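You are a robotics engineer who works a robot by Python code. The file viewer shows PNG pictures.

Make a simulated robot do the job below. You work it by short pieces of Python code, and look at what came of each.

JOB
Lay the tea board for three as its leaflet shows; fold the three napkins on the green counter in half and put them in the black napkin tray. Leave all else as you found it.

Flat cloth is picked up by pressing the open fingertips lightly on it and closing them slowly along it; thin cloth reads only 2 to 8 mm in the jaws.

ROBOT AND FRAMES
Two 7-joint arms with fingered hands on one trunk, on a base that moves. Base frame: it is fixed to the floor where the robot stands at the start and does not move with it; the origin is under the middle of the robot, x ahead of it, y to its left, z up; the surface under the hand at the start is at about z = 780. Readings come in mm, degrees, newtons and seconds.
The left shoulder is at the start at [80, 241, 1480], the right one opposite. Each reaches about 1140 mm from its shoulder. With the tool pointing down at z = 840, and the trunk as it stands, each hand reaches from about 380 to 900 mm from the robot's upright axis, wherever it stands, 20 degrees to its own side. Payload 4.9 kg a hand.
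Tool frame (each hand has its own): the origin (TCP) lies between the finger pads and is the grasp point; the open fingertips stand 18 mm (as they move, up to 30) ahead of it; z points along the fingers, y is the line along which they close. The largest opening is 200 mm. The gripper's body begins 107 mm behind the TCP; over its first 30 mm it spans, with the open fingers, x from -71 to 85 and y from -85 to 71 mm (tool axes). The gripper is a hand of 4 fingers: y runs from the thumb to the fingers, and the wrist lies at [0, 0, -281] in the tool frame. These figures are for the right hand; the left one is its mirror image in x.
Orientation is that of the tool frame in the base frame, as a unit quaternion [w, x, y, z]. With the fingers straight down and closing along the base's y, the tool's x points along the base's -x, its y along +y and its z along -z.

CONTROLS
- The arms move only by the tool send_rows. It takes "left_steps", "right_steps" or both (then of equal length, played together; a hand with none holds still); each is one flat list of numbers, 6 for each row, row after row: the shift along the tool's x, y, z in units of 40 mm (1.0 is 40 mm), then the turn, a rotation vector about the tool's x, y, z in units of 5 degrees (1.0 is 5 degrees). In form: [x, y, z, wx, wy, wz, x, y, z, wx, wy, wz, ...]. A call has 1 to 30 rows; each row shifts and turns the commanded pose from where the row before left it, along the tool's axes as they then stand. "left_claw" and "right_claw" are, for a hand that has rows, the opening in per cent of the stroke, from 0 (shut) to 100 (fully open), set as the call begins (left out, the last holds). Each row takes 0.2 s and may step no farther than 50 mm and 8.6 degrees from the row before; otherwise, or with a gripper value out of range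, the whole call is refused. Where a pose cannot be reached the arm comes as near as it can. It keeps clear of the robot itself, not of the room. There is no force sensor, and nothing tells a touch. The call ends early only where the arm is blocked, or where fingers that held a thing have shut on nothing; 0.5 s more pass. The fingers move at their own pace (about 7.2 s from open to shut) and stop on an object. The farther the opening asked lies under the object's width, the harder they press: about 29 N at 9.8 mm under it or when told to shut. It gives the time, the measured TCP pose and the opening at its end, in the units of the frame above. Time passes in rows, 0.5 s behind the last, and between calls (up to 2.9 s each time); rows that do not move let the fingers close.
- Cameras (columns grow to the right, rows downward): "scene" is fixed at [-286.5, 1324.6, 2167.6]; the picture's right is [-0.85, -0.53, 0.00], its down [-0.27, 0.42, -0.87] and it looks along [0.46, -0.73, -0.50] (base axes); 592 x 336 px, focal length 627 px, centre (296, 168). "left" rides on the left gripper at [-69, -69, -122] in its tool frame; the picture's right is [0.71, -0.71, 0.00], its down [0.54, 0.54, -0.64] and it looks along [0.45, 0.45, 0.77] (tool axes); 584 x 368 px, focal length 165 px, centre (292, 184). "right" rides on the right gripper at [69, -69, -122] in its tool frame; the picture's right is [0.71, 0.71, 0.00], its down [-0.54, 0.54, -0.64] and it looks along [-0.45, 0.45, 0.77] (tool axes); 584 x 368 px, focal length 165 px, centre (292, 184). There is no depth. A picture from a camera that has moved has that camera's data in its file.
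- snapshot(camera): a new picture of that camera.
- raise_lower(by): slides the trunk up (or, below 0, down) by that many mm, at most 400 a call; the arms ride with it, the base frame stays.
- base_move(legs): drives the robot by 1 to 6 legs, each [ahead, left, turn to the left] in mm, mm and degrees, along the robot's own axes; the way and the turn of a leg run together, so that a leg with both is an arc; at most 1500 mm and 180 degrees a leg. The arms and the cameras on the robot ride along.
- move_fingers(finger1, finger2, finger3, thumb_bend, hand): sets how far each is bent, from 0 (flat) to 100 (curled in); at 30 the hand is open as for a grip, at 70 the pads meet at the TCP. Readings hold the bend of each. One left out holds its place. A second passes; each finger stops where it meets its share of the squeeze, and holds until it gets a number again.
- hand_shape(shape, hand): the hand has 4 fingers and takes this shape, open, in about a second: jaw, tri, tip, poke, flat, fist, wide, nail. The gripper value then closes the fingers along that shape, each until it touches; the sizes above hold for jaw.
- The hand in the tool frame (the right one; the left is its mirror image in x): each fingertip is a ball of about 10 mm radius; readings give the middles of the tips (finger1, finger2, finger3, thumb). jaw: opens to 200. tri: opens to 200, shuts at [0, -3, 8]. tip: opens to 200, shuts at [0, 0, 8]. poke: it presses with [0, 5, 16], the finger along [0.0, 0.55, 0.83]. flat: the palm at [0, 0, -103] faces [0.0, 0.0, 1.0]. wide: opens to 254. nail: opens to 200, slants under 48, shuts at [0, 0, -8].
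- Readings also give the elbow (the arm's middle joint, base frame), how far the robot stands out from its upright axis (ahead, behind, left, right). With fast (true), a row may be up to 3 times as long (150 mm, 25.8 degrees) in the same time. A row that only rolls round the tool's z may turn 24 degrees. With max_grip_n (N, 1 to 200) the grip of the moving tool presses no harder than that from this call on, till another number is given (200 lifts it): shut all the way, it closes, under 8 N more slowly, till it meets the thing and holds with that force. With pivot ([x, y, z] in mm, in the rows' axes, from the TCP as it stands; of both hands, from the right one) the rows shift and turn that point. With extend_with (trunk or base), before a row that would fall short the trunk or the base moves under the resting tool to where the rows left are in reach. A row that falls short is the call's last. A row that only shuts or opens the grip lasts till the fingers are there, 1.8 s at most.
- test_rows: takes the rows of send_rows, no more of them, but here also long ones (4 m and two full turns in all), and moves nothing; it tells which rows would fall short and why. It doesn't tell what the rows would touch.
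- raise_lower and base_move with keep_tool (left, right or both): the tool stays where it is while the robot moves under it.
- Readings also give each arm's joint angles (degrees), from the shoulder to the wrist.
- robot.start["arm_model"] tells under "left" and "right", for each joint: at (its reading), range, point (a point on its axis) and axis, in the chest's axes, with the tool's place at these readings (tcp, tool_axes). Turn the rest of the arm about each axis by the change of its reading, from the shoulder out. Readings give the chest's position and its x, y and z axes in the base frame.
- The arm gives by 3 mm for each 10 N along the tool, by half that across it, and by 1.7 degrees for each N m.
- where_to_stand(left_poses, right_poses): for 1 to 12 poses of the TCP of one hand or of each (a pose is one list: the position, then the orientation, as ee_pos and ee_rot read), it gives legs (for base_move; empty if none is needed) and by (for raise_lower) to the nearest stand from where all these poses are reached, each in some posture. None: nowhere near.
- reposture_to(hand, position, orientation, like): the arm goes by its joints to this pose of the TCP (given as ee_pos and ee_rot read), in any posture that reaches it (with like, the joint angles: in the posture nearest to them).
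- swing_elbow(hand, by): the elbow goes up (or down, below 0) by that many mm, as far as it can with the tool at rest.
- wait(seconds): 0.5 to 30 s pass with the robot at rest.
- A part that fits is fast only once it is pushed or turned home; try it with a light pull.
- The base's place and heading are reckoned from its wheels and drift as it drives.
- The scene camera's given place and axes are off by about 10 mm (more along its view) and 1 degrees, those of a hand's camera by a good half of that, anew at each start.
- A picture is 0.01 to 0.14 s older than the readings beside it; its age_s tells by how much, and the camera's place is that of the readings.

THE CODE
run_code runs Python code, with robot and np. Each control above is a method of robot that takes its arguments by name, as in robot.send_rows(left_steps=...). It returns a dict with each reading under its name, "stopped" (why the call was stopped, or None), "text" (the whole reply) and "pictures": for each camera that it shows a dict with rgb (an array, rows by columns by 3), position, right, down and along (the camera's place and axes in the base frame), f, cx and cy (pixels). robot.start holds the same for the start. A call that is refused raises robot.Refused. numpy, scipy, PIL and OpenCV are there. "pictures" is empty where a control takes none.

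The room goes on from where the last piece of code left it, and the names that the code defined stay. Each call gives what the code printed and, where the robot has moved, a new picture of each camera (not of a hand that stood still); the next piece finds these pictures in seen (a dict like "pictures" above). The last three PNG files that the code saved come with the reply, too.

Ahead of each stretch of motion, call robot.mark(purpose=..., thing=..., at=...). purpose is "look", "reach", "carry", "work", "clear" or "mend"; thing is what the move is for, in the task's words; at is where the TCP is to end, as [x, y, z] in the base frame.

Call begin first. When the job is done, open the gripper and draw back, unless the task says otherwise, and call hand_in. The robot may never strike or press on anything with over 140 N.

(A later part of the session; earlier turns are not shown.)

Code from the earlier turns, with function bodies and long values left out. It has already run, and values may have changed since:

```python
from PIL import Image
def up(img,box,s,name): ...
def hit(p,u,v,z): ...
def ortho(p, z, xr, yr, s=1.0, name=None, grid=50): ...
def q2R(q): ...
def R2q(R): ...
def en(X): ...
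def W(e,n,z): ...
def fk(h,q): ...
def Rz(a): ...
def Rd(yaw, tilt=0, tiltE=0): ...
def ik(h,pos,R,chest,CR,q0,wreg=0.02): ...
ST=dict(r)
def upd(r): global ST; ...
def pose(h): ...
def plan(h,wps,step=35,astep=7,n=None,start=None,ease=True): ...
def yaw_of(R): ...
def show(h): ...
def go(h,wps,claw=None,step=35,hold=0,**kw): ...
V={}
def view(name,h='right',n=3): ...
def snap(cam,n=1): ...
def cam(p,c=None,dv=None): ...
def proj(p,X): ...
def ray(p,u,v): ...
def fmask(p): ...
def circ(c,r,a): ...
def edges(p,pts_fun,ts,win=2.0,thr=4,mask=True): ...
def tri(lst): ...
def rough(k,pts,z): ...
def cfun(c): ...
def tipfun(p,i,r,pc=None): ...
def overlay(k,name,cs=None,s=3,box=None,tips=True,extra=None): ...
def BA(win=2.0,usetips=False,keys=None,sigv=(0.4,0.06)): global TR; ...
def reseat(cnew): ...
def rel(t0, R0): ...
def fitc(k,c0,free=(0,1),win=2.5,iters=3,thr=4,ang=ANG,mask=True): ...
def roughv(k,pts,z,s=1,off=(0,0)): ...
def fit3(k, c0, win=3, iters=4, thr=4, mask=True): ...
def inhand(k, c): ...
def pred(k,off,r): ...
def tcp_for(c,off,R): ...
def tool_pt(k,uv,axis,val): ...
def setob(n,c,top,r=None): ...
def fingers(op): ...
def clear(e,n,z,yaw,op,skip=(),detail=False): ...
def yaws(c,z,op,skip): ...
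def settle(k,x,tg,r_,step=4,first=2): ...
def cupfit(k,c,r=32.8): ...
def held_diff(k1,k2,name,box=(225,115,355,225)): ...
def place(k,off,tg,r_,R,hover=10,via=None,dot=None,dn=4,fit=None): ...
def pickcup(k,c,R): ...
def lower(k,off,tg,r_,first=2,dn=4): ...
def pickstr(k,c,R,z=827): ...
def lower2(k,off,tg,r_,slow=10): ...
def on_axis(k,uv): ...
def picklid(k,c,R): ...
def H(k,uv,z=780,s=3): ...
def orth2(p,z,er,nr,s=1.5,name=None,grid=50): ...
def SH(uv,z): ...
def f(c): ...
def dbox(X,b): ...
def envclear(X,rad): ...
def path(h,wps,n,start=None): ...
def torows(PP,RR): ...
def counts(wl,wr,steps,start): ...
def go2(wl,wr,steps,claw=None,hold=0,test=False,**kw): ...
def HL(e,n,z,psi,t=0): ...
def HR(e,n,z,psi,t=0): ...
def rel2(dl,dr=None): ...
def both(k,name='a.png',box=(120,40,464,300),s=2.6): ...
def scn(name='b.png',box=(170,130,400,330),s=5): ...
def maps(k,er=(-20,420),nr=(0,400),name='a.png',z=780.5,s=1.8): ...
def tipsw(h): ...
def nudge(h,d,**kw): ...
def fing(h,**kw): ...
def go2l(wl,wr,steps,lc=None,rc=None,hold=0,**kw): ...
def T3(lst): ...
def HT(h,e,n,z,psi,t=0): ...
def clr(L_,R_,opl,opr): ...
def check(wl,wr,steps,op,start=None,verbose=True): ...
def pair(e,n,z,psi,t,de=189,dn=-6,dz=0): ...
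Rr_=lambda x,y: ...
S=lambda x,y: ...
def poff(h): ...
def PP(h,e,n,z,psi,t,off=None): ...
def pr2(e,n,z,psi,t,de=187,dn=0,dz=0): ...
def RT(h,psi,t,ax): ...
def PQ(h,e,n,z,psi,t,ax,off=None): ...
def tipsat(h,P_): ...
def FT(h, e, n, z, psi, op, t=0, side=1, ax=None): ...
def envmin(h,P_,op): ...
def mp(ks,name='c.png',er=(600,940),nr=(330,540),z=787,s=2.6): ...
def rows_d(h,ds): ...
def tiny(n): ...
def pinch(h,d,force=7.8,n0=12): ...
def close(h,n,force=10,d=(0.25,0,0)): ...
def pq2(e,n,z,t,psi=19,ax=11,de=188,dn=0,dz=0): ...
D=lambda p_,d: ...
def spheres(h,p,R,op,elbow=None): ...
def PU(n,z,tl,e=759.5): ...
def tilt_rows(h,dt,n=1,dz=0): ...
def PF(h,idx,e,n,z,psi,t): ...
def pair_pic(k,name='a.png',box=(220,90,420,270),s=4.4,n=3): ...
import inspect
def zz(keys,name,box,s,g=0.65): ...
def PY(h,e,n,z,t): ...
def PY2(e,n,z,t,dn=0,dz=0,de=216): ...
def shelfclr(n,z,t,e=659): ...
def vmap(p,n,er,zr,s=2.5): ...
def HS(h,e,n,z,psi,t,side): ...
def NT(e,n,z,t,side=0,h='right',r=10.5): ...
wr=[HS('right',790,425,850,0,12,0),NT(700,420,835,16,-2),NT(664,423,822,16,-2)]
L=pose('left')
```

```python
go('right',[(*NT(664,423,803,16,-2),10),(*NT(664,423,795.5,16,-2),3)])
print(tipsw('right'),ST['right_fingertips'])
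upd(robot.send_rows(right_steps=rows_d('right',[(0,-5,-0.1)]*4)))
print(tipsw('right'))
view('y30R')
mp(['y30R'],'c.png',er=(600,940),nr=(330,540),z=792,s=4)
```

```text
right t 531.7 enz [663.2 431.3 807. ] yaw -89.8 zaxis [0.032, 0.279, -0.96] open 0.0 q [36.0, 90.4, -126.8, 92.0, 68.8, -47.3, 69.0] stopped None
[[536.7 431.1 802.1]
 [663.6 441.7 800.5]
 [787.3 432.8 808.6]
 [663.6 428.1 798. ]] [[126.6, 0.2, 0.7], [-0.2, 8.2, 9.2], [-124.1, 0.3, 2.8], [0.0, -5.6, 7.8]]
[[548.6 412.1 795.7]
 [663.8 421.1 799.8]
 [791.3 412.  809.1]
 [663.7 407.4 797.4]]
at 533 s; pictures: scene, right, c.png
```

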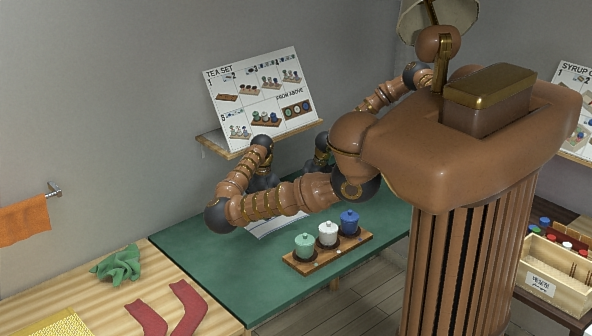

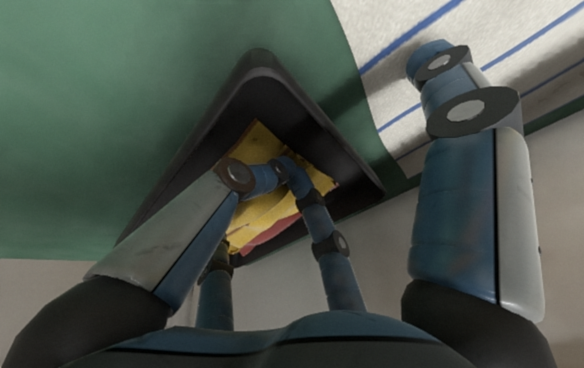

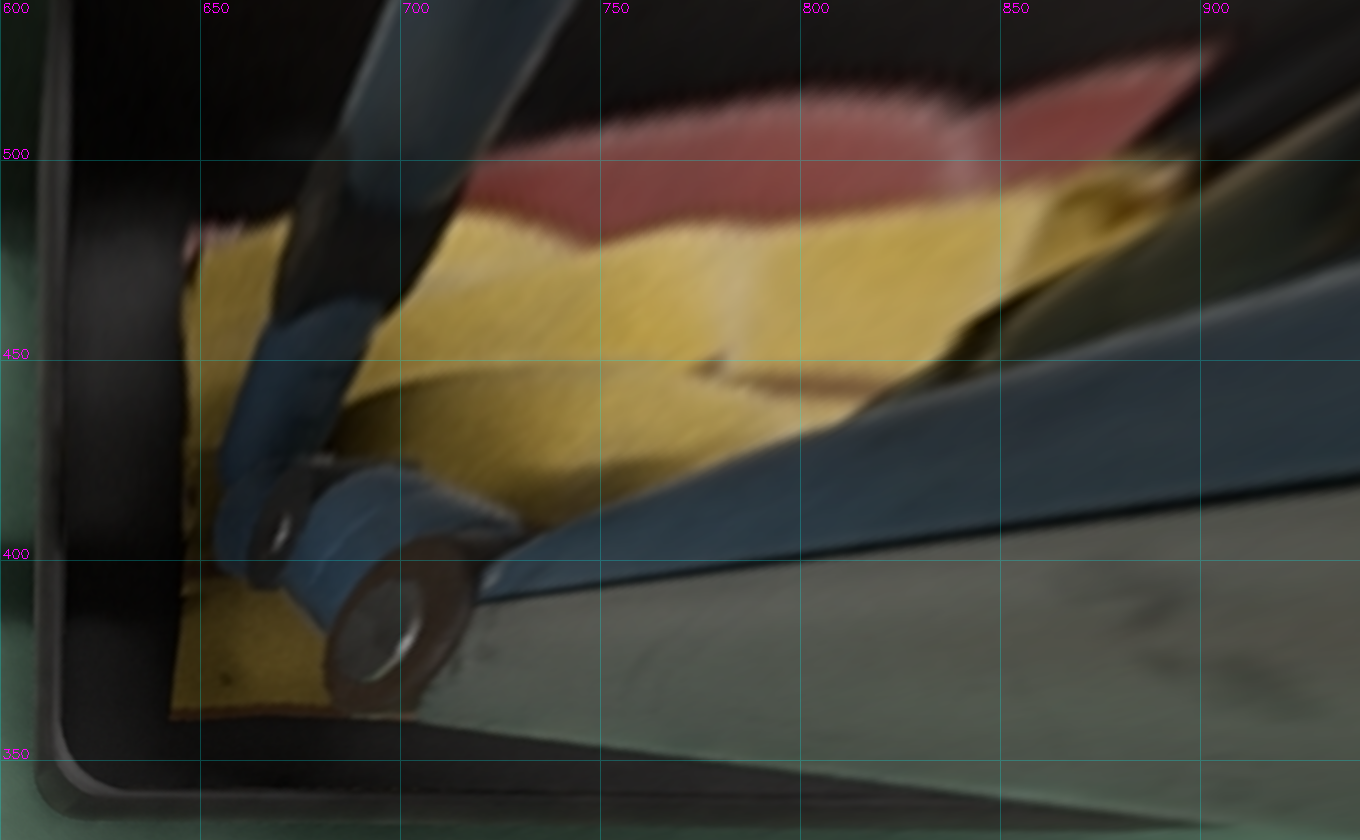

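```python
def CP(e,n,z,side,t=0):
    R=HS('right',0,0,0,0,t,side)[1]; return (W(e,n,z)-R@np.array([0,0,8.]),R)
L=pose('left')
wr=[NT(666,405,835,15,0),CP(668,415,850,14,10),CP(664,426,846,26,2)]
T=check([L]*3,wr,[14,20,20],(20,50))
T=check([L]*2,[CP(664,426,820,26,0),CP(664,436,795,26,0)],[10]*2,(20,50),start={'left':L,'right':wr[-1]})
print(robot.test_rows(right_steps=torows(*path('right',wr+[CP(664,426,820,26,0),CP(664,436,795,26,0)],[3,3,3,3,3])))['text'][:120])
for w in wr: print(np.round(tipsat('right',w)).tolist())
```

```text
rows [3, 3, 3] {('right', 'trN'): (-7.7, 0), ('right', 'shelf'): (-17.3, 8)} hands [70, 75, 81, 88, 92, 95, 97, 102, 107, 114] {'left': [31.0, 62.0, -86.0, 94.0, 62.0, -95.0, -139.0], 'right': [48.0, 79.0, -109.0, 78.0, 108.0, -55.0, 21.0]}
rows [3, 3] {('right', 'shelf'): (-4.9, 0), ('right', 'trN'): (22.8, 6), ('right', 'trF'): (14.4, 6)} hands [114, 114, 114, 115, 119, 123, 127] {'left': [31.0, 62.0, -86.0, 94.0, 62.0, -95.0, -139.0], 'right': [45.0, 71.0, -104.0, 68.0, 103.0, -61.0, 17.0]}
every row is in reach
right fingertips at the last pose, as now bent (base frame): [[867.0, -479.0, 846.0], [846.0, -579
[[551.0, 415.0, 838.0], [666.0, 423.0, 839.0], [794.0, 414.0, 844.0], [666.0, 410.0, 836.0]]
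[[557.0, 415.0, 879.0], [668.0, 423.0, 850.0], [794.0, 414.0, 825.0], [668.0, 409.0, 849.0]]
[[561.0, 426.0, 897.0], [664.0, 434.0, 845.0], [782.0, 426.0, 796.0], [664.0, 420.0, 846.0]]
at 533 s; pictures: scene
```

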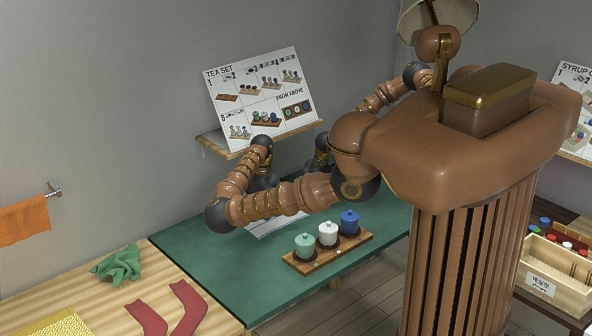

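```python
robot.mark(purpose='mend',thing='yellow napkin',at=[float(x) for x in CP(664,436,795,30)[0]])
go('right',[(*NT(664,402,815,16,-1),8),(*NT(666,398,838,14,0),12)],max_grip_n=20)
fing('right',finger1=0,finger3=80,thumb_bend=60,finger2=60)
for i in range(4):
    if ST['right_bend'][2]>=78: break
    upd(robot.wait(seconds=1.0))
print(ST['right_fingertips'],ST['right_bend'])
wr=[CP(666,404,836,16,13),CP(664,416,828,30,5),CP(664,426,819,30,0),CP(664,436,795,30,0)]
T=check([L]*4,wr,[20,20,10,10],(20,50))
view('y31R'); Image.fromarray(V['y31R']['rgb']).resize((1460,920),Image.BICUBIC).save('a.png')
mp(['y31R'],'c.png',er=(600,940),nr=(330,540),z=792,s=4)
```

```text
right t 534.5 enz [666.7 406.2 847.4] yaw -89.9 zaxis [-0.002, 0.244, -0.97] open 0.0 q [39.4, 93.7, -125.1, 97.6, 72.9, -48.0, 67.5] stopped None
right [[-0.1, 26.6, 9.7], [0.6, -35.1, 7.7]] [7.0, 63.0, 35.0, 60.0] z 847.7 None
[[138.7, -0.4, -9.9], [0.1, 33.9, 8.5], [8.0, 0.1, -8.5], [0.6, -35.1, 7.7]] [7.0, 60.0, 79.0, 60.0]
rows [3, 3, 2, 3] {('right', 'trN'): (20.1, 3), ('right', 'shelf'): (14.1, 5), ('right', 'trF'): (13.7, 11)} hands [84, 85, 86, 87, 92, 99, 107, 112, 117, 121, 124, 128] {'left': [31.0, 62.0, -87.0, 94.0, 62.0, -95.0, -139.0], 'right': [45.0, 73.0, -108.0, 66.0, 112.0, -57.0, 11.0]}
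at 539 s; pictures: scene, right, a.png, c.png
```

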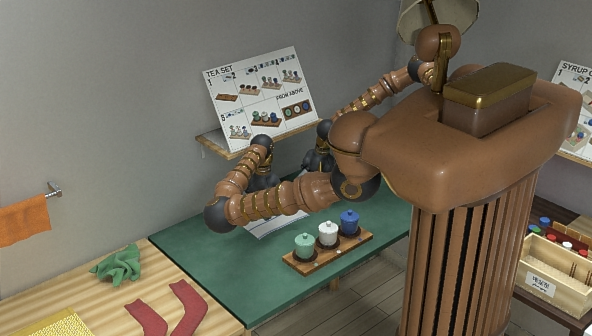

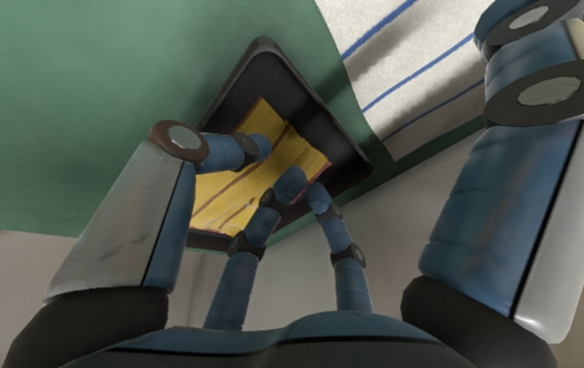

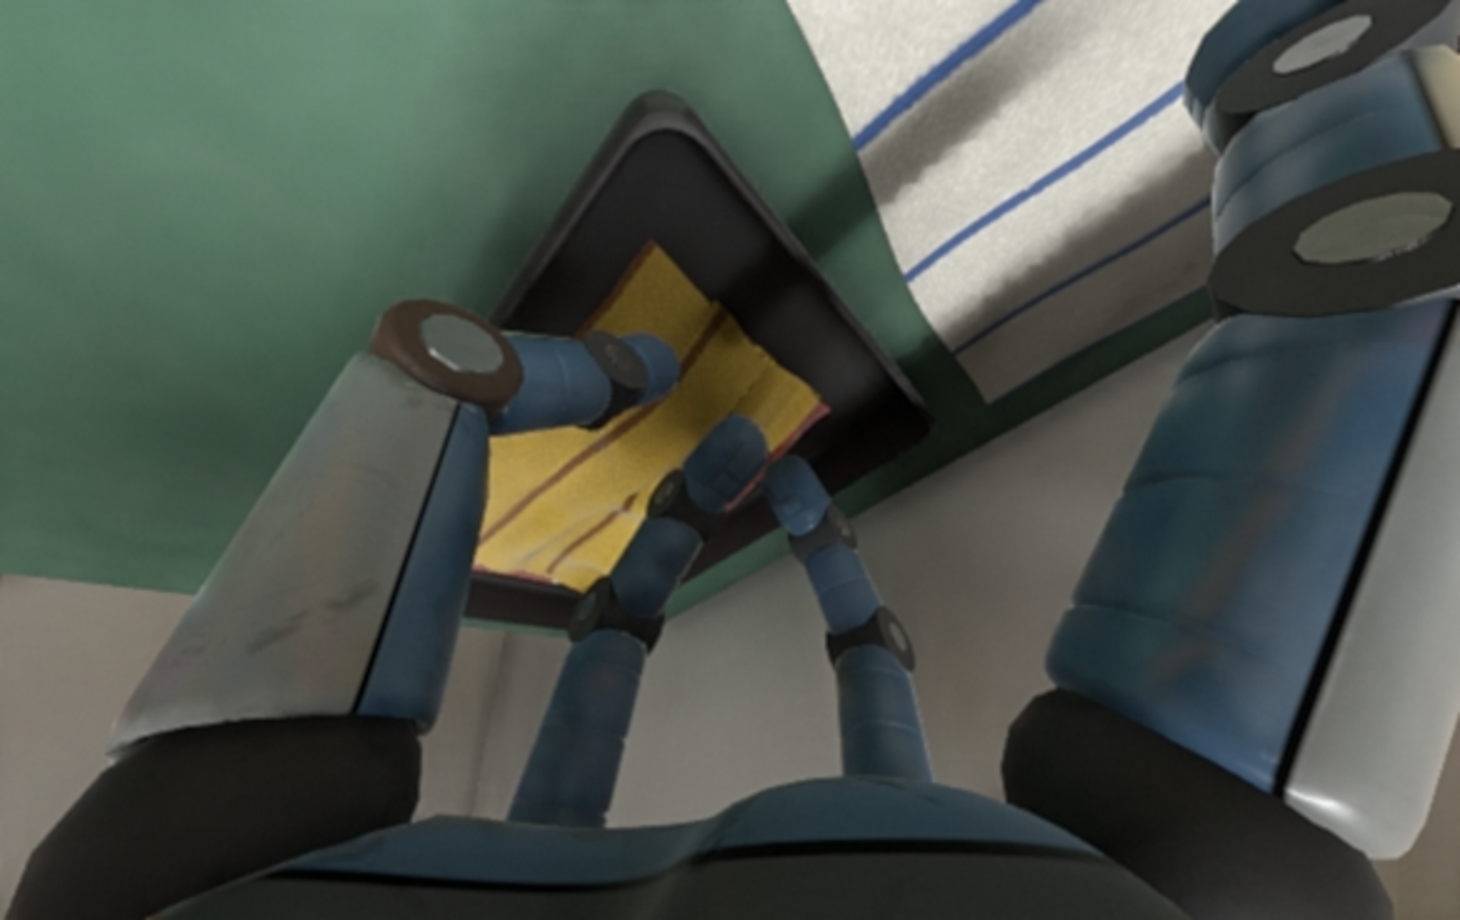

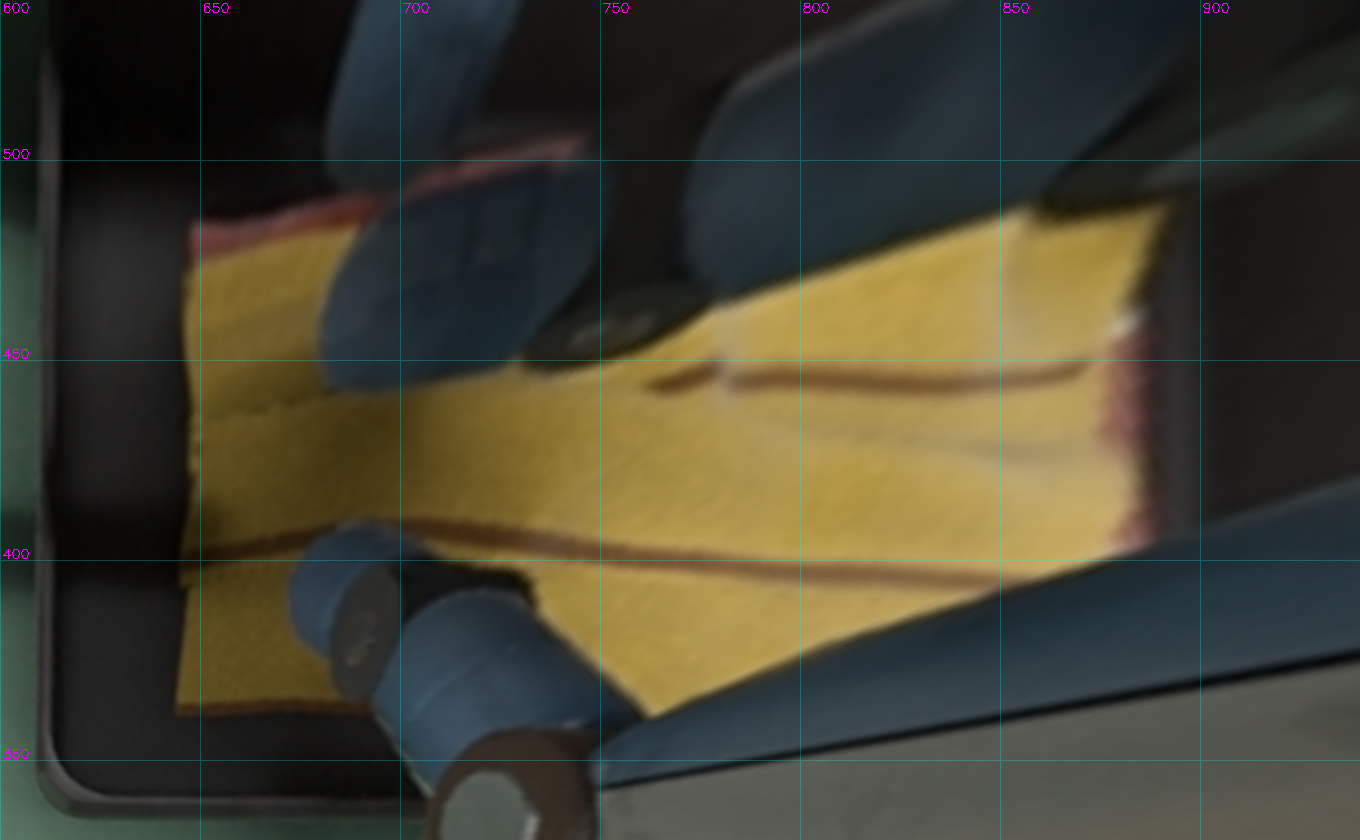

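```python
fing('right',thumb_bend=63)
go('right',[(*CP(666,406,836,16,13),20),(*CP(664,418,828,30,5),20),(*CP(664,428,819,30,0),10),(*CP(664,436,803,30,0),7),(*CP(664,437.5,795,30,0),3)])
print(np.round(tipsw('right'),1).tolist(),ST['right_bend'])
view('y32R')
fing('right',thumb_bend=57); print(np.round(tipsw('right')[[1,3]],1).tolist())
view('y33R')
mp(['y32R','y33R'],'c.png',er=(600,940),nr=(330,540),z=792,s=2.7)
zz(['y32R','y33R'],'a.png',(170,40,430,280),3.5,0.7)
```

```text
right [[0.1, 33.9, 8.5], [0.4, -27.4, 8.0]] [7.0, 60.0, 80.0, 63.0] z 847.7 None
right t 542.3 enz [668.1 437.4 804.3] yaw -90.4 zaxis [-0.502, -0.0, -0.865] open 127.9 q [45.1, 74.1, -109.0, 67.7, 113.9, -56.2, 11.8] stopped None
[[553.1, 437.8, 882.5], [663.0, 471.6, 798.3], [664.4, 439.1, 817.4], [663.6, 410.0, 797.7]] [8.0, 60.0, 80.0, 63.0]
right [[2.0, 32.9, 8.0], [0.2, -43.3, 8.2]] [8.0, 61.0, 80.0, 56.0] z 803.9 None
[[662.6, 470.7, 797.9], [663.7, 394.5, 797.0]]
at 543 s; pictures: scene, right, c.png, a.png
```

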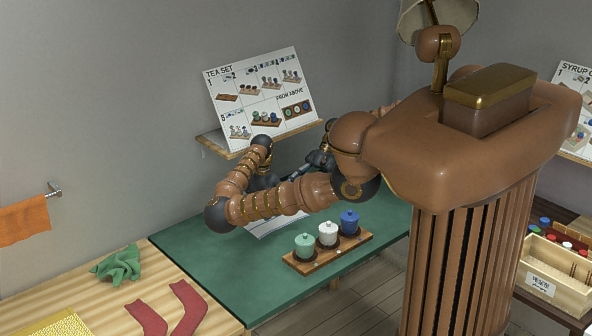

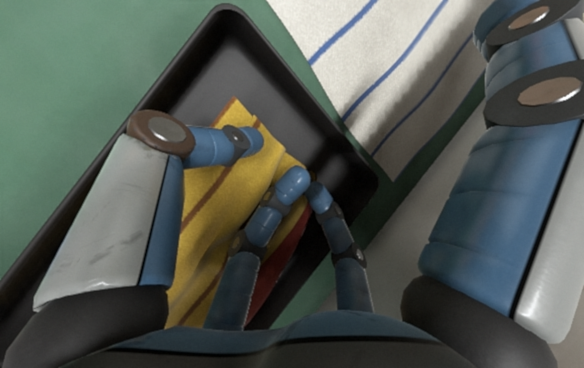

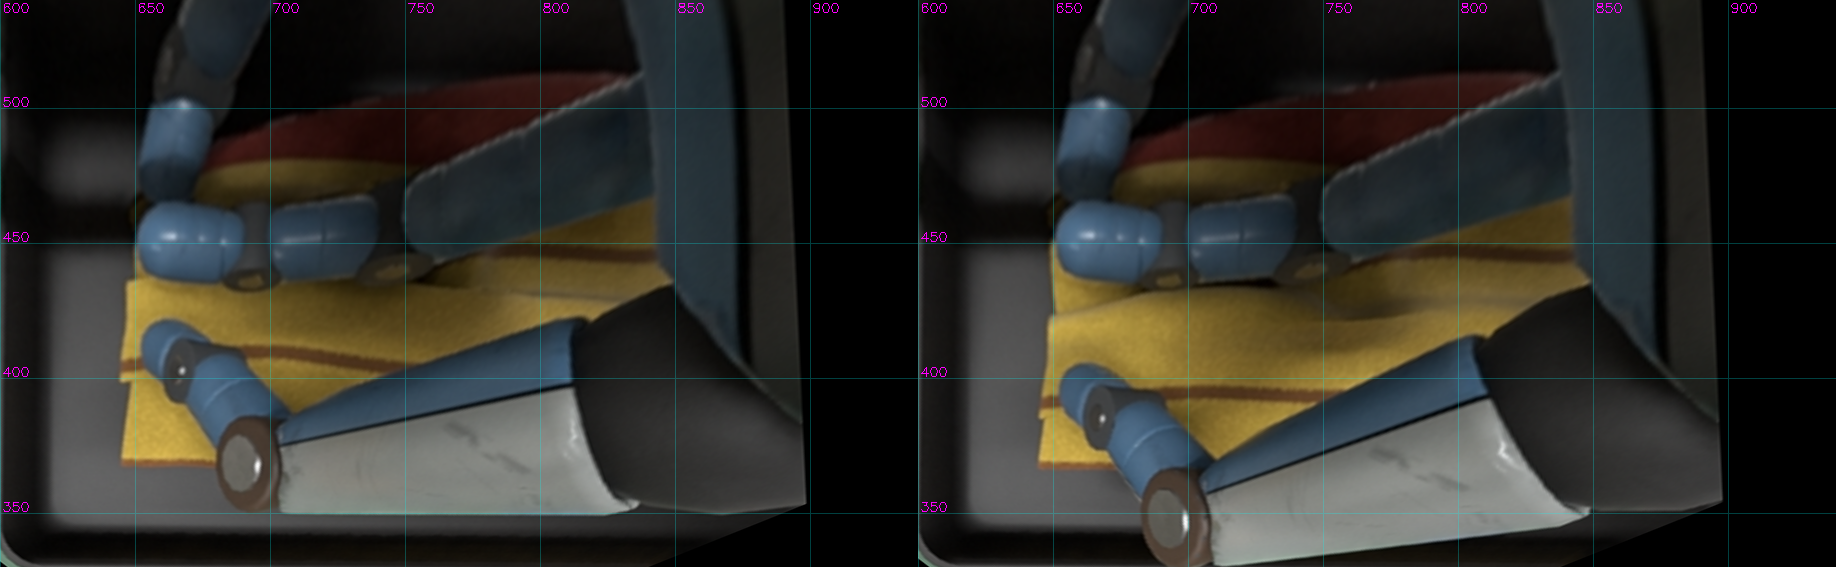

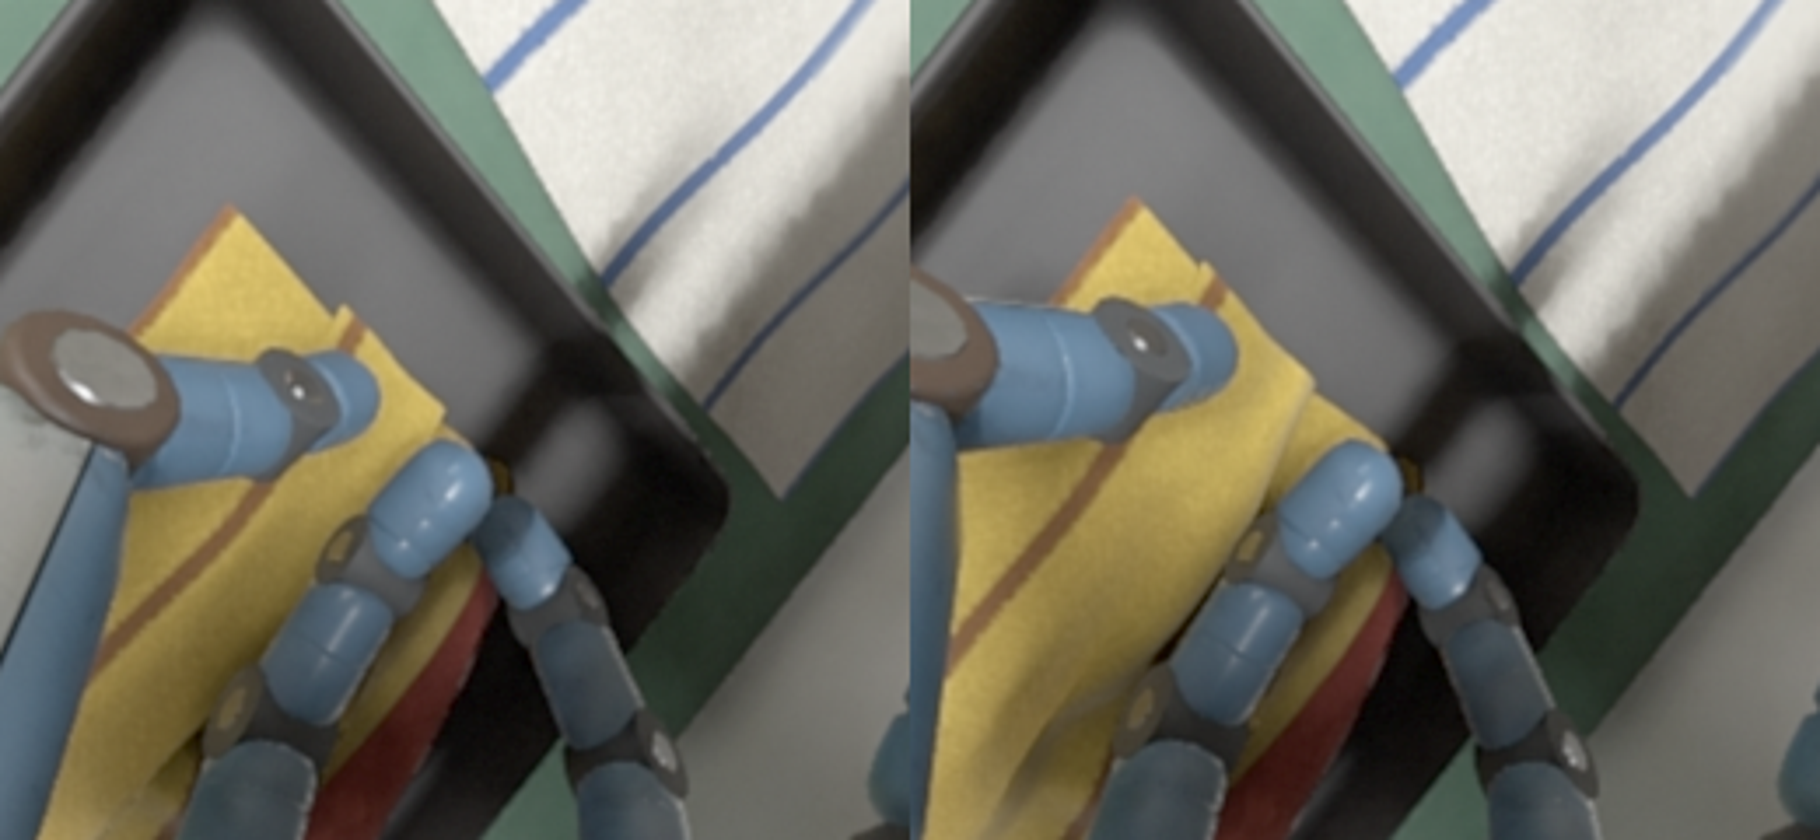

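```python
fing('right',thumb_bend=53); print(np.round(tipsw('right')[[1,3]],1).tolist())
fing('right',thumb_bend=49); print(np.round(tipsw('right')[[1,3]],1).tolist())
view('y34R')
mp(['y34R'],'c.png',er=(600,940),nr=(330,540),z=792,s=4)
zz(['y34R'],'a.png',(140,40,430,330),4,0.7)
```

```text
right [[2.0, 32.9, 8.0], [0.5, -52.2, 8.2]] [8.0, 61.0, 80.0, 53.0] z 803.8 None
[[662.7, 470.7, 797.9], [663.3, 385.6, 796.9]]
right [[2.0, 32.9, 8.0], [0.2, -62.6, 8.1]] [8.0, 61.0, 80.0, 49.0] z 803.7 None
[[662.7, 470.6, 797.8], [663.6, 375.1, 796.8]]
at 545 s; pictures: scene, right, c.png, a.png
```

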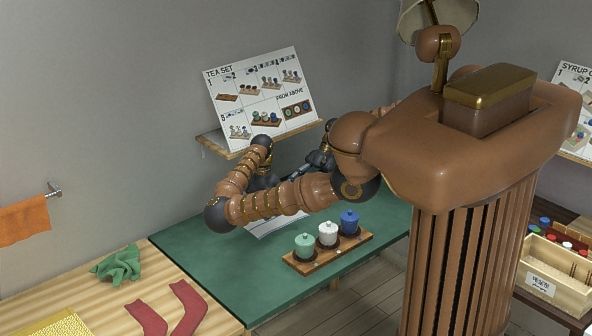

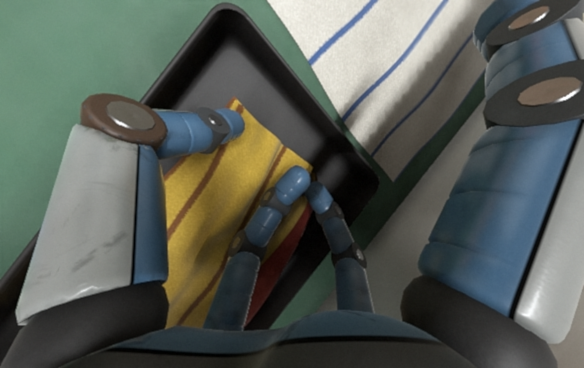

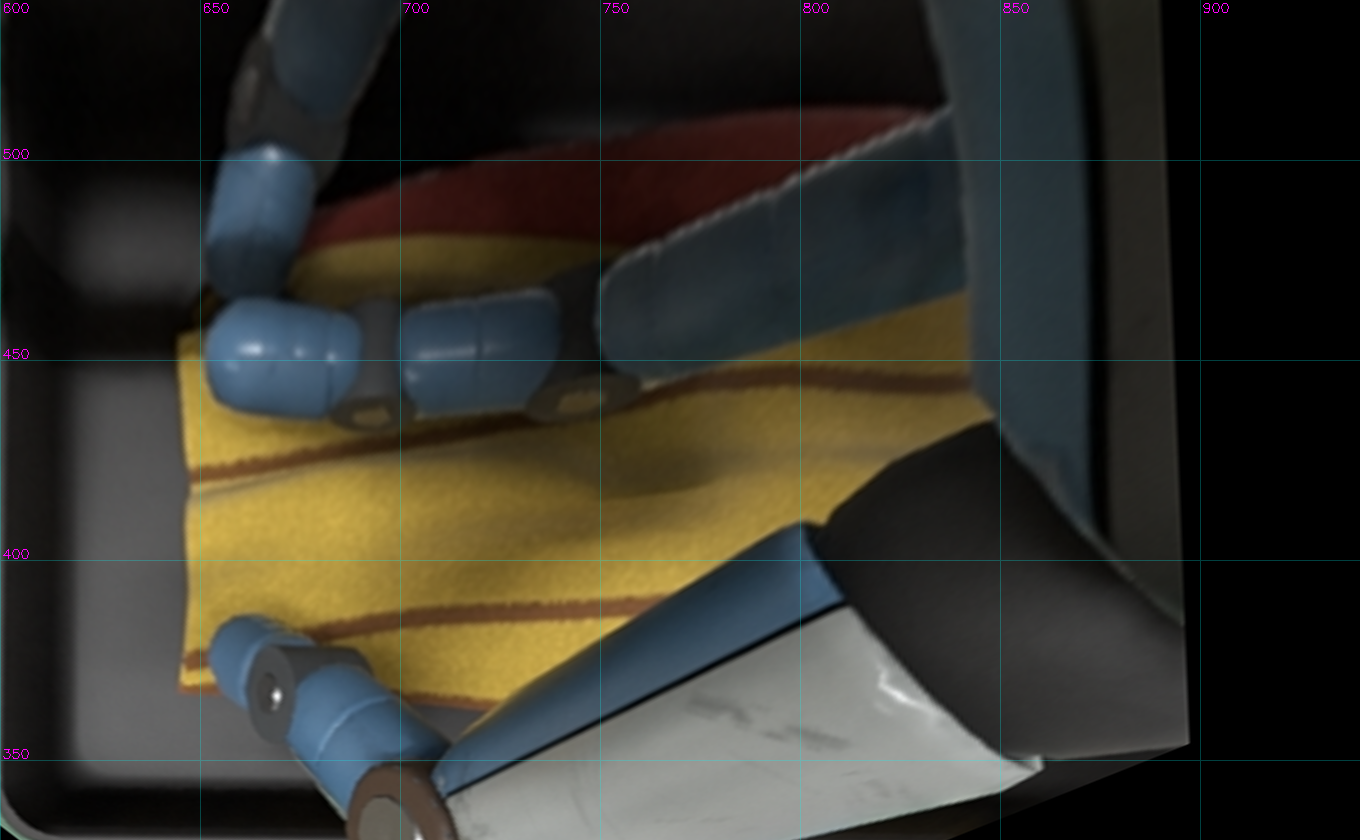

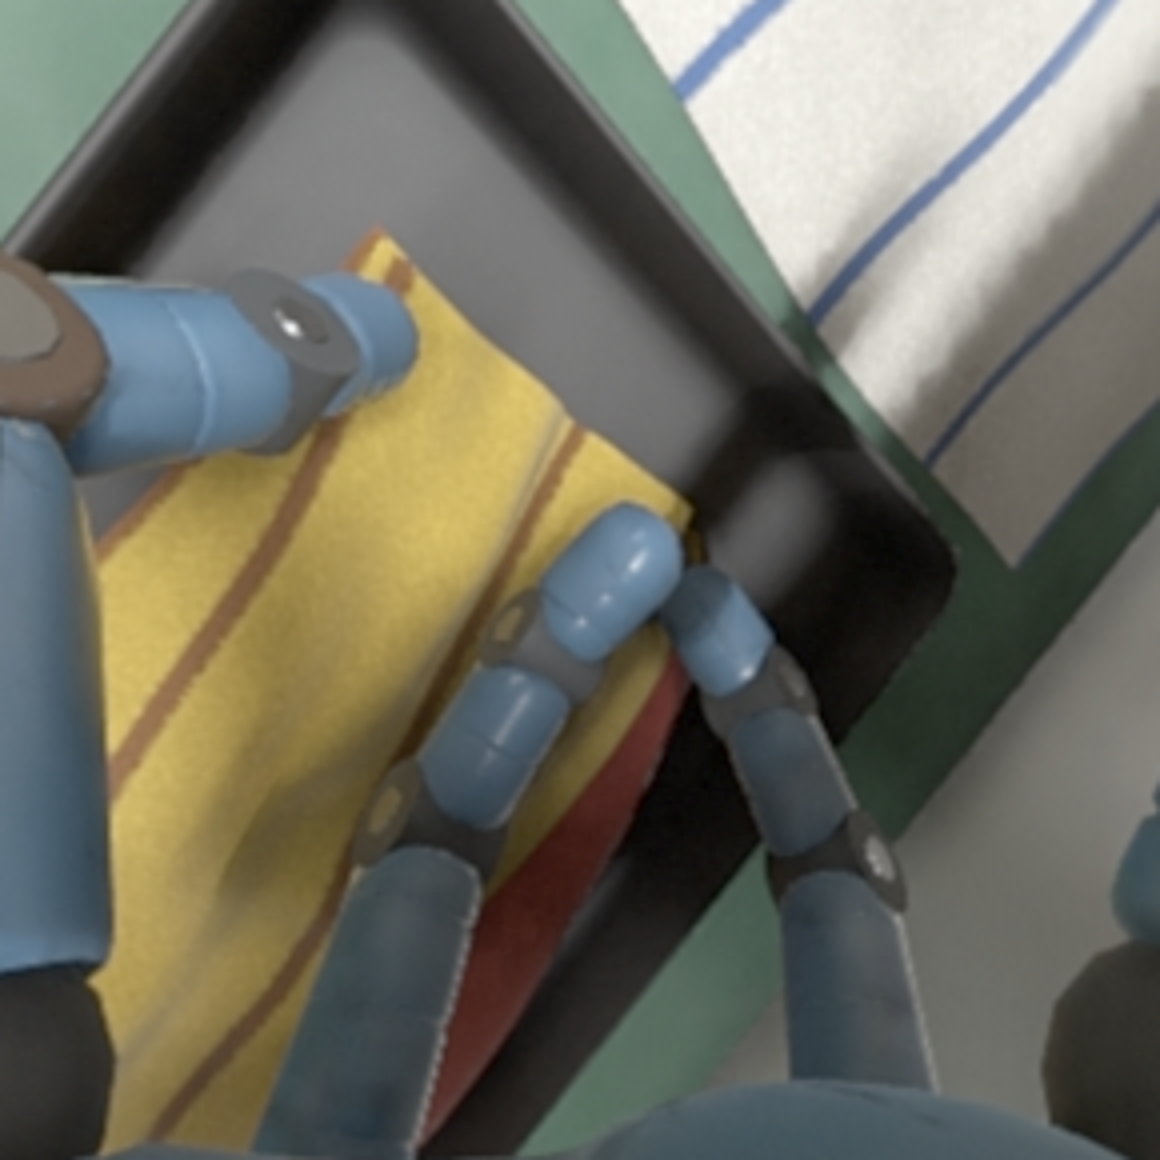

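```python
wr=[CP(664,436,812,30,0),CP(664,412,838,27,8),CP(645,380,868,12,10),HT('right',545,350,880,-19,0)]
T=check([L]*4,wr,[8,18,25,30],(20,60))
print(robot.test_rows(right_steps=torows(*path('right',wr,[3,3,3,4])))['text'][:100])
robot.mark(purpose='clear',thing='yellow napkin',at=[float(x) for x in wr[2][0]])
go('right',[(*w,s) for w,s in zip(wr[:3],[8,18,25])])
view('y35R')
mp(['y35R'],'c.png',er=(600,940),nr=(330,540),z=792,s=4)
```

```text
rows [2, 3, 3, 4] {('right', 'trN'): (21.3, 0), ('right', 'trF'): (10.1, 0), ('right', 'shelf'): (13.3, 6)} hands [130, 128, 127, 118, 109, 100, 84, 69, 54, 49, 43, 30, 3] {'left': [31.0, 62.0, -87.0, 94.0, 62.0, -95.0, -139.0], 'right': [29.0, 94.0, -119.0, 95.0, 91.0, -60.0, 84.0]}
every row is in reach
right fingertips at the last pose, as now bent (base frame): [[870.0, -325.0, 
right t 547.1 enz [646.8 378.2 874.5] yaw -89.9 zaxis [-0.208, 0.175, -0.962] open 138.5 q [45.1, 95.5, -122.6, 101.1, 86.9, -41.2, 57.4] stopped None
at 547 s; pictures: scene, right, c.png
```

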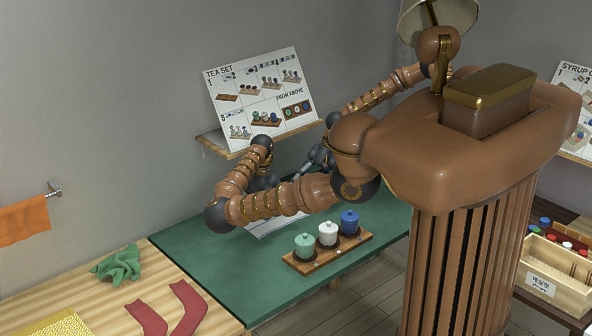

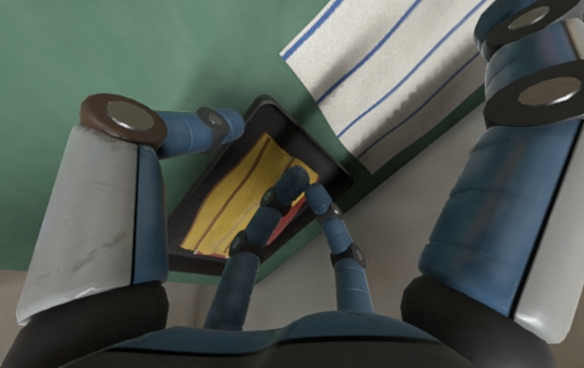

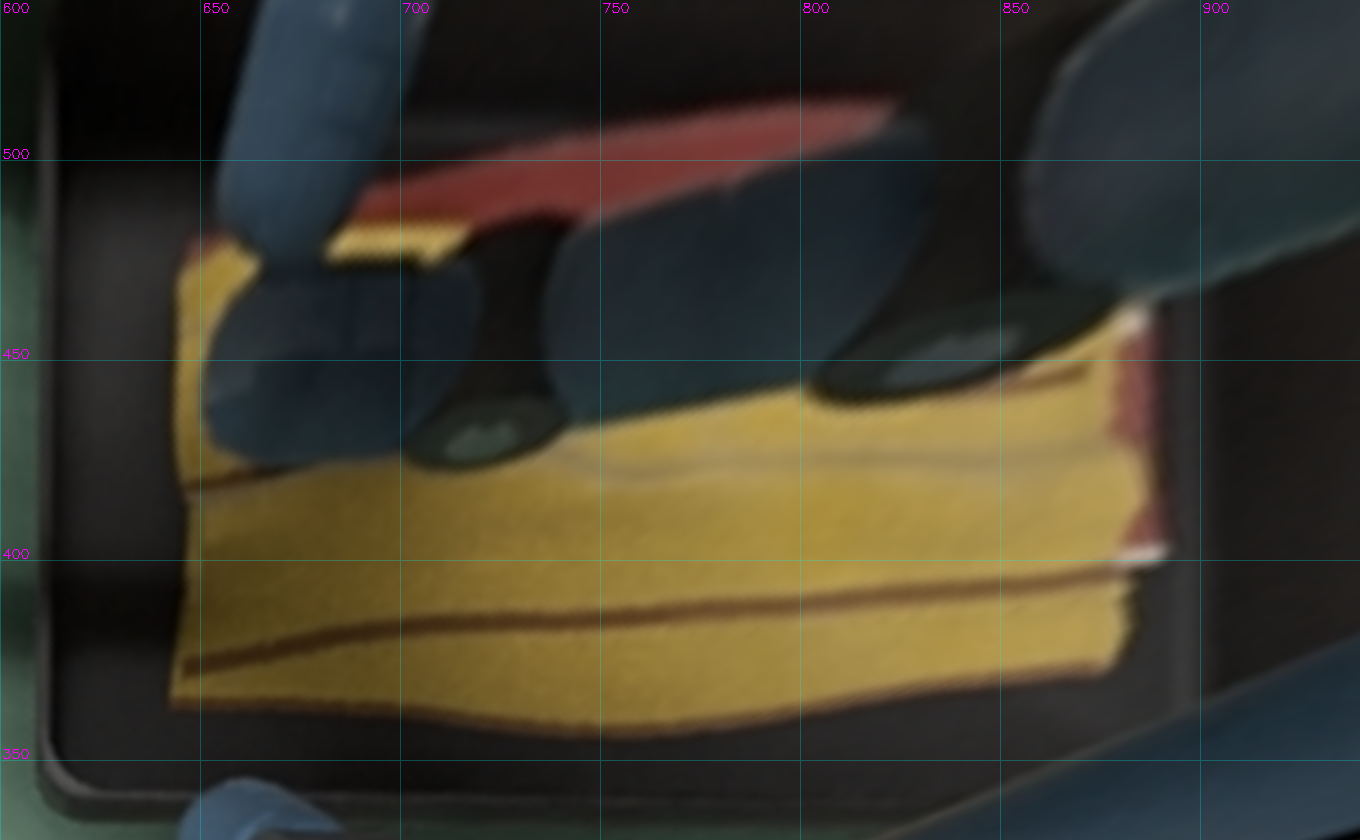

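```python
view('w0L','left')
mp(['w0L','y35R'],'c.png',er=(280,640),nr=(290,620),z=781,s=2.5)
wl=[HT('left',358,358,830,-19,0),HT('left',358,360,797.5,-19,0),HT('left',253,262,797.5,-19,0)]
wr=[HT('right',546,354,840,-19,0),HT('right',546,356,797.5,-19,0),HT('right',441,266,797.5,-19,0)]
T=check(wl,wr,[25,15,15],(20,20),start={'left':pose('left'),'right':HT('right',580,354,870,-19,0)})
for psi in(19,-19):
    P=[pq2(*a,psi=psi,ax=11*np.sign(psi)) for a in[(258,350,800,0),(258,350,930,5),(330,305,930,16),(600,302,928,24),(668,312,915,26),(670,345,890,26),(670,385,862,26),(670,420,836,26),(670,455,822,26)]] if False else None
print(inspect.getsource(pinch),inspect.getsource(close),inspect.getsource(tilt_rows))
```

```text
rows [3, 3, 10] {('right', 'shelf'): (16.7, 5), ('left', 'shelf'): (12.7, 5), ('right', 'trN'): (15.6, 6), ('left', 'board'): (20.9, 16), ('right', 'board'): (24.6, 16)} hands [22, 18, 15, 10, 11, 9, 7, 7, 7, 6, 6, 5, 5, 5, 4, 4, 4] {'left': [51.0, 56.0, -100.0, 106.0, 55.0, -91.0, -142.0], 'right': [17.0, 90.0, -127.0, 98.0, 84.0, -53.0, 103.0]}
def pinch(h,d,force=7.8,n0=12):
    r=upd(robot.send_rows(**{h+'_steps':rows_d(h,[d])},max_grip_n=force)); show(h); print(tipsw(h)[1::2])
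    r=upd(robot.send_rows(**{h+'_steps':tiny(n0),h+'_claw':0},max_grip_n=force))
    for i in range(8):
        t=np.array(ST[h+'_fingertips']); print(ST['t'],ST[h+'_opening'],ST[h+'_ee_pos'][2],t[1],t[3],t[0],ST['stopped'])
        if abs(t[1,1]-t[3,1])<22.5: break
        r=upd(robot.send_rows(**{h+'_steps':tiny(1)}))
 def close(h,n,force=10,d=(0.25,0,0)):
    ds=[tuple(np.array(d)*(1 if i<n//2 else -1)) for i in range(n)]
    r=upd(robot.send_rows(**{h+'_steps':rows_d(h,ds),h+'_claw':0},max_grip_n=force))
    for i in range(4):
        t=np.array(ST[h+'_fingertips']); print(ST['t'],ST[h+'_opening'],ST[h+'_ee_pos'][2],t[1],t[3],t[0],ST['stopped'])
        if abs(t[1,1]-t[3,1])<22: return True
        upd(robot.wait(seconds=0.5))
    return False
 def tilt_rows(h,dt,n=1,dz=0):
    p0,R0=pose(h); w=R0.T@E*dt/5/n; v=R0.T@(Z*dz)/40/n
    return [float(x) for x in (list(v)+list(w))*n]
at 547 s; pictures: c.png
```

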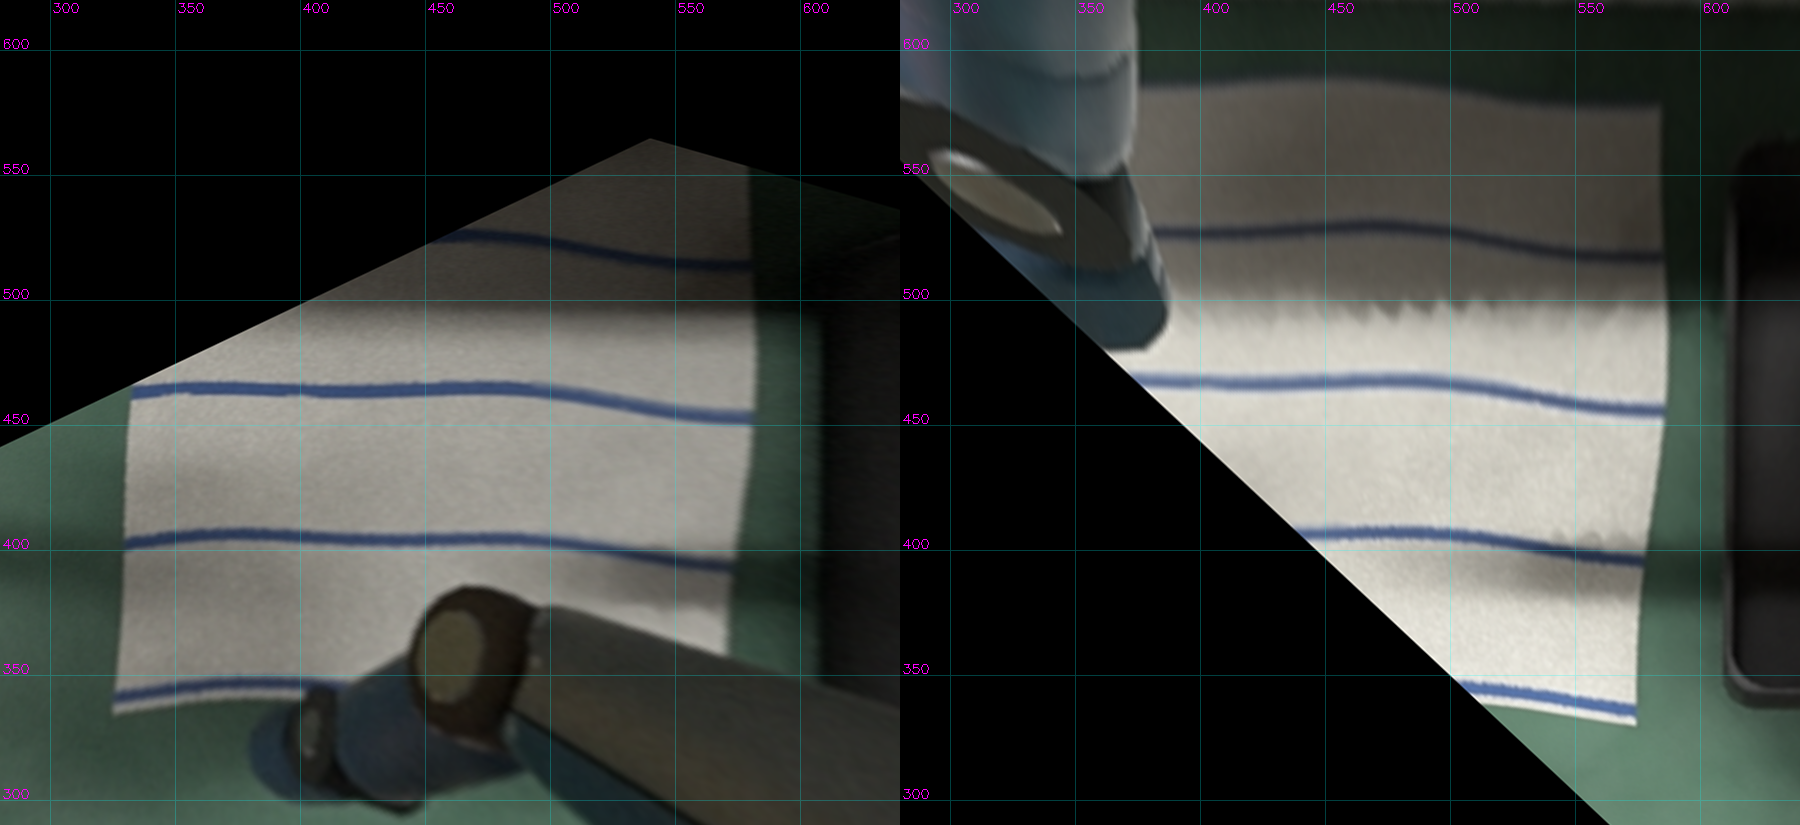

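```python
wl=[HT('left',356,352,850,-19,0)]
wr=[HT('right',592,354,866,-19,0)]
robot.mark(purpose='reach',thing='white napkin',at=[float(x) for x in HT('right',548,356,797.5,-19,0)[0]])
T=check(wl,wr,[15],(20,60))
go2l(wl,wr,[12],rc=10,max_grip_n=9)
print(ST['right_shape'],ST['right_fingertips'])
```

```text
rows [5] {('left', 'shelf'): (20.0, 5), ('right', 'shelf'): (18.0, 5)} hands [54, 53, 51, 50, 48, 46] {'left': [30.0, 61.0, -88.0, 91.0, 61.0, -92.0, -140.0], 'right': [32.0, 96.0, -124.0, 95.0, 94.0, -56.0, 80.0]}
left t 549.4 enz [355.  351.8 848.7] yaw 71.1 zaxis [0.001, 0.001, -1.0] open 19.9 q [31.5, 60.2, -88.0, 91.3, 60.0, -92.0, -140.5] stopped None
right t 549.4 enz [590.9 354.1 865.6] yaw -109.1 zaxis [0.004, -0.004, -1.0] open 19.9 q [31.3, 95.5, -123.5, 95.4, 92.7, -56.4, 81.0] stopped None
tip [[141.9, 0.5, -9.7], [0.1, 19.4, 7.8], [-145.4, -0.4, -12.9], [0.1, -20.0, 8.9]]
at 549 s; pictures: scene, right, left
```

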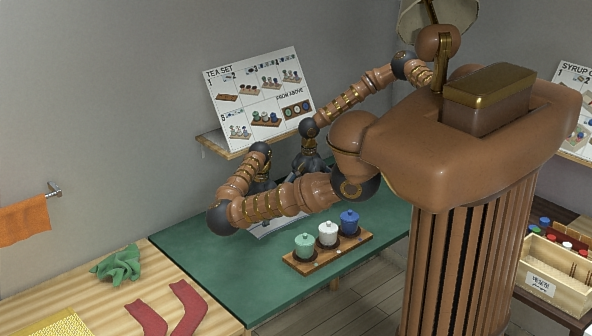

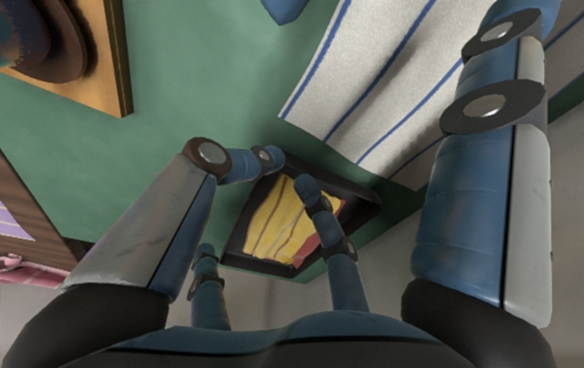

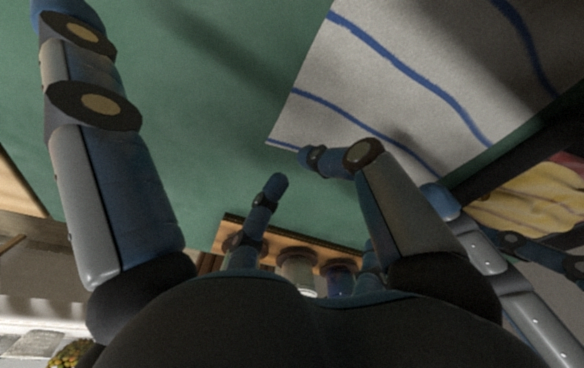

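```python
wl=[HT('left',354,362,812,-19,0),HT('left',354,363,797.5,-19,0)]
wr=[HT('right',550,358,816,-19,0),HT('right',548,358,797.5,-19,0)]
T=check(wl,wr,[20,6],(20,20))
go2(wl,wr,[20,6])
print(tipsw('left')[[1,3]],tipsw('right')[[1,3]])
robot.mark(purpose='work',thing='white napkin',at=[float(x) for x in HT('right',443,267,797.5,-19,0)[0]])
n=10
r=upd(robot.send_rows(left_steps=rows_d('left',[(-105/n,-99/n,0)]*n),right_steps=rows_d('right',[(-105/n,-91/n,0)]*n)))
print(r['stopped']); show('left'); show('right')
view('w1L','left'); view('w1R')
mp(['w1L','w1R'],'c.png',er=(180,540),nr=(190,520),z=781,s=2.5)
```

```text
rows [4, 4] {('left', 'shelf'): (9.7, 6), ('right', 'shelf'): (14.0, 5), ('right', 'trN'): (13.7, 8)} hands [47, 41, 32, 23, 15, 14, 13, 12, 12] {'left': [29.0, 58.0, -89.0, 84.0, 58.0, -87.0, -144.0], 'right': [25.0, 88.0, -126.0, 88.0, 90.0, -54.0, 82.0]}
left t 551.4 enz [353.9 363.4 799.6] yaw 71.0 zaxis [0.003, -0.003, -1.0] open 20.7 q [30.0, 58.5, -89.1, 85.5, 58.4, -88.3, -143.5] stopped None
right t 551.4 enz [548.  357.9 799.7] yaw -109.1 zaxis [0.0, 0.0, -1.0] open 20.3 q [25.6, 89.4, -125.1, 88.9, 89.8, -54.7, 83.0] stopped None
[[347.8 344.7 791.5]
 [359.9 381.7 791.9]] [[554.3 376.2 791.9]
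 [541.3 339.  790.8]]
None
left t 553.9 enz [247.6 264.7 799.5] yaw 71.0 zaxis [0.001, 0.001, -1.0] open 19.9 q [52.4, 55.9, -99.2, 106.5, 54.7, -91.6, -142.9] stopped None
right t 553.9 enz [444.4 268.  799.4] yaw -108.7 zaxis [0.004, 0.007, -1.0] open 20.3 q [17.8, 89.6, -125.4, 99.0, 82.5, -55.3, 102.9] stopped None
at 554 s; pictures: scene, right, left, c.png
```

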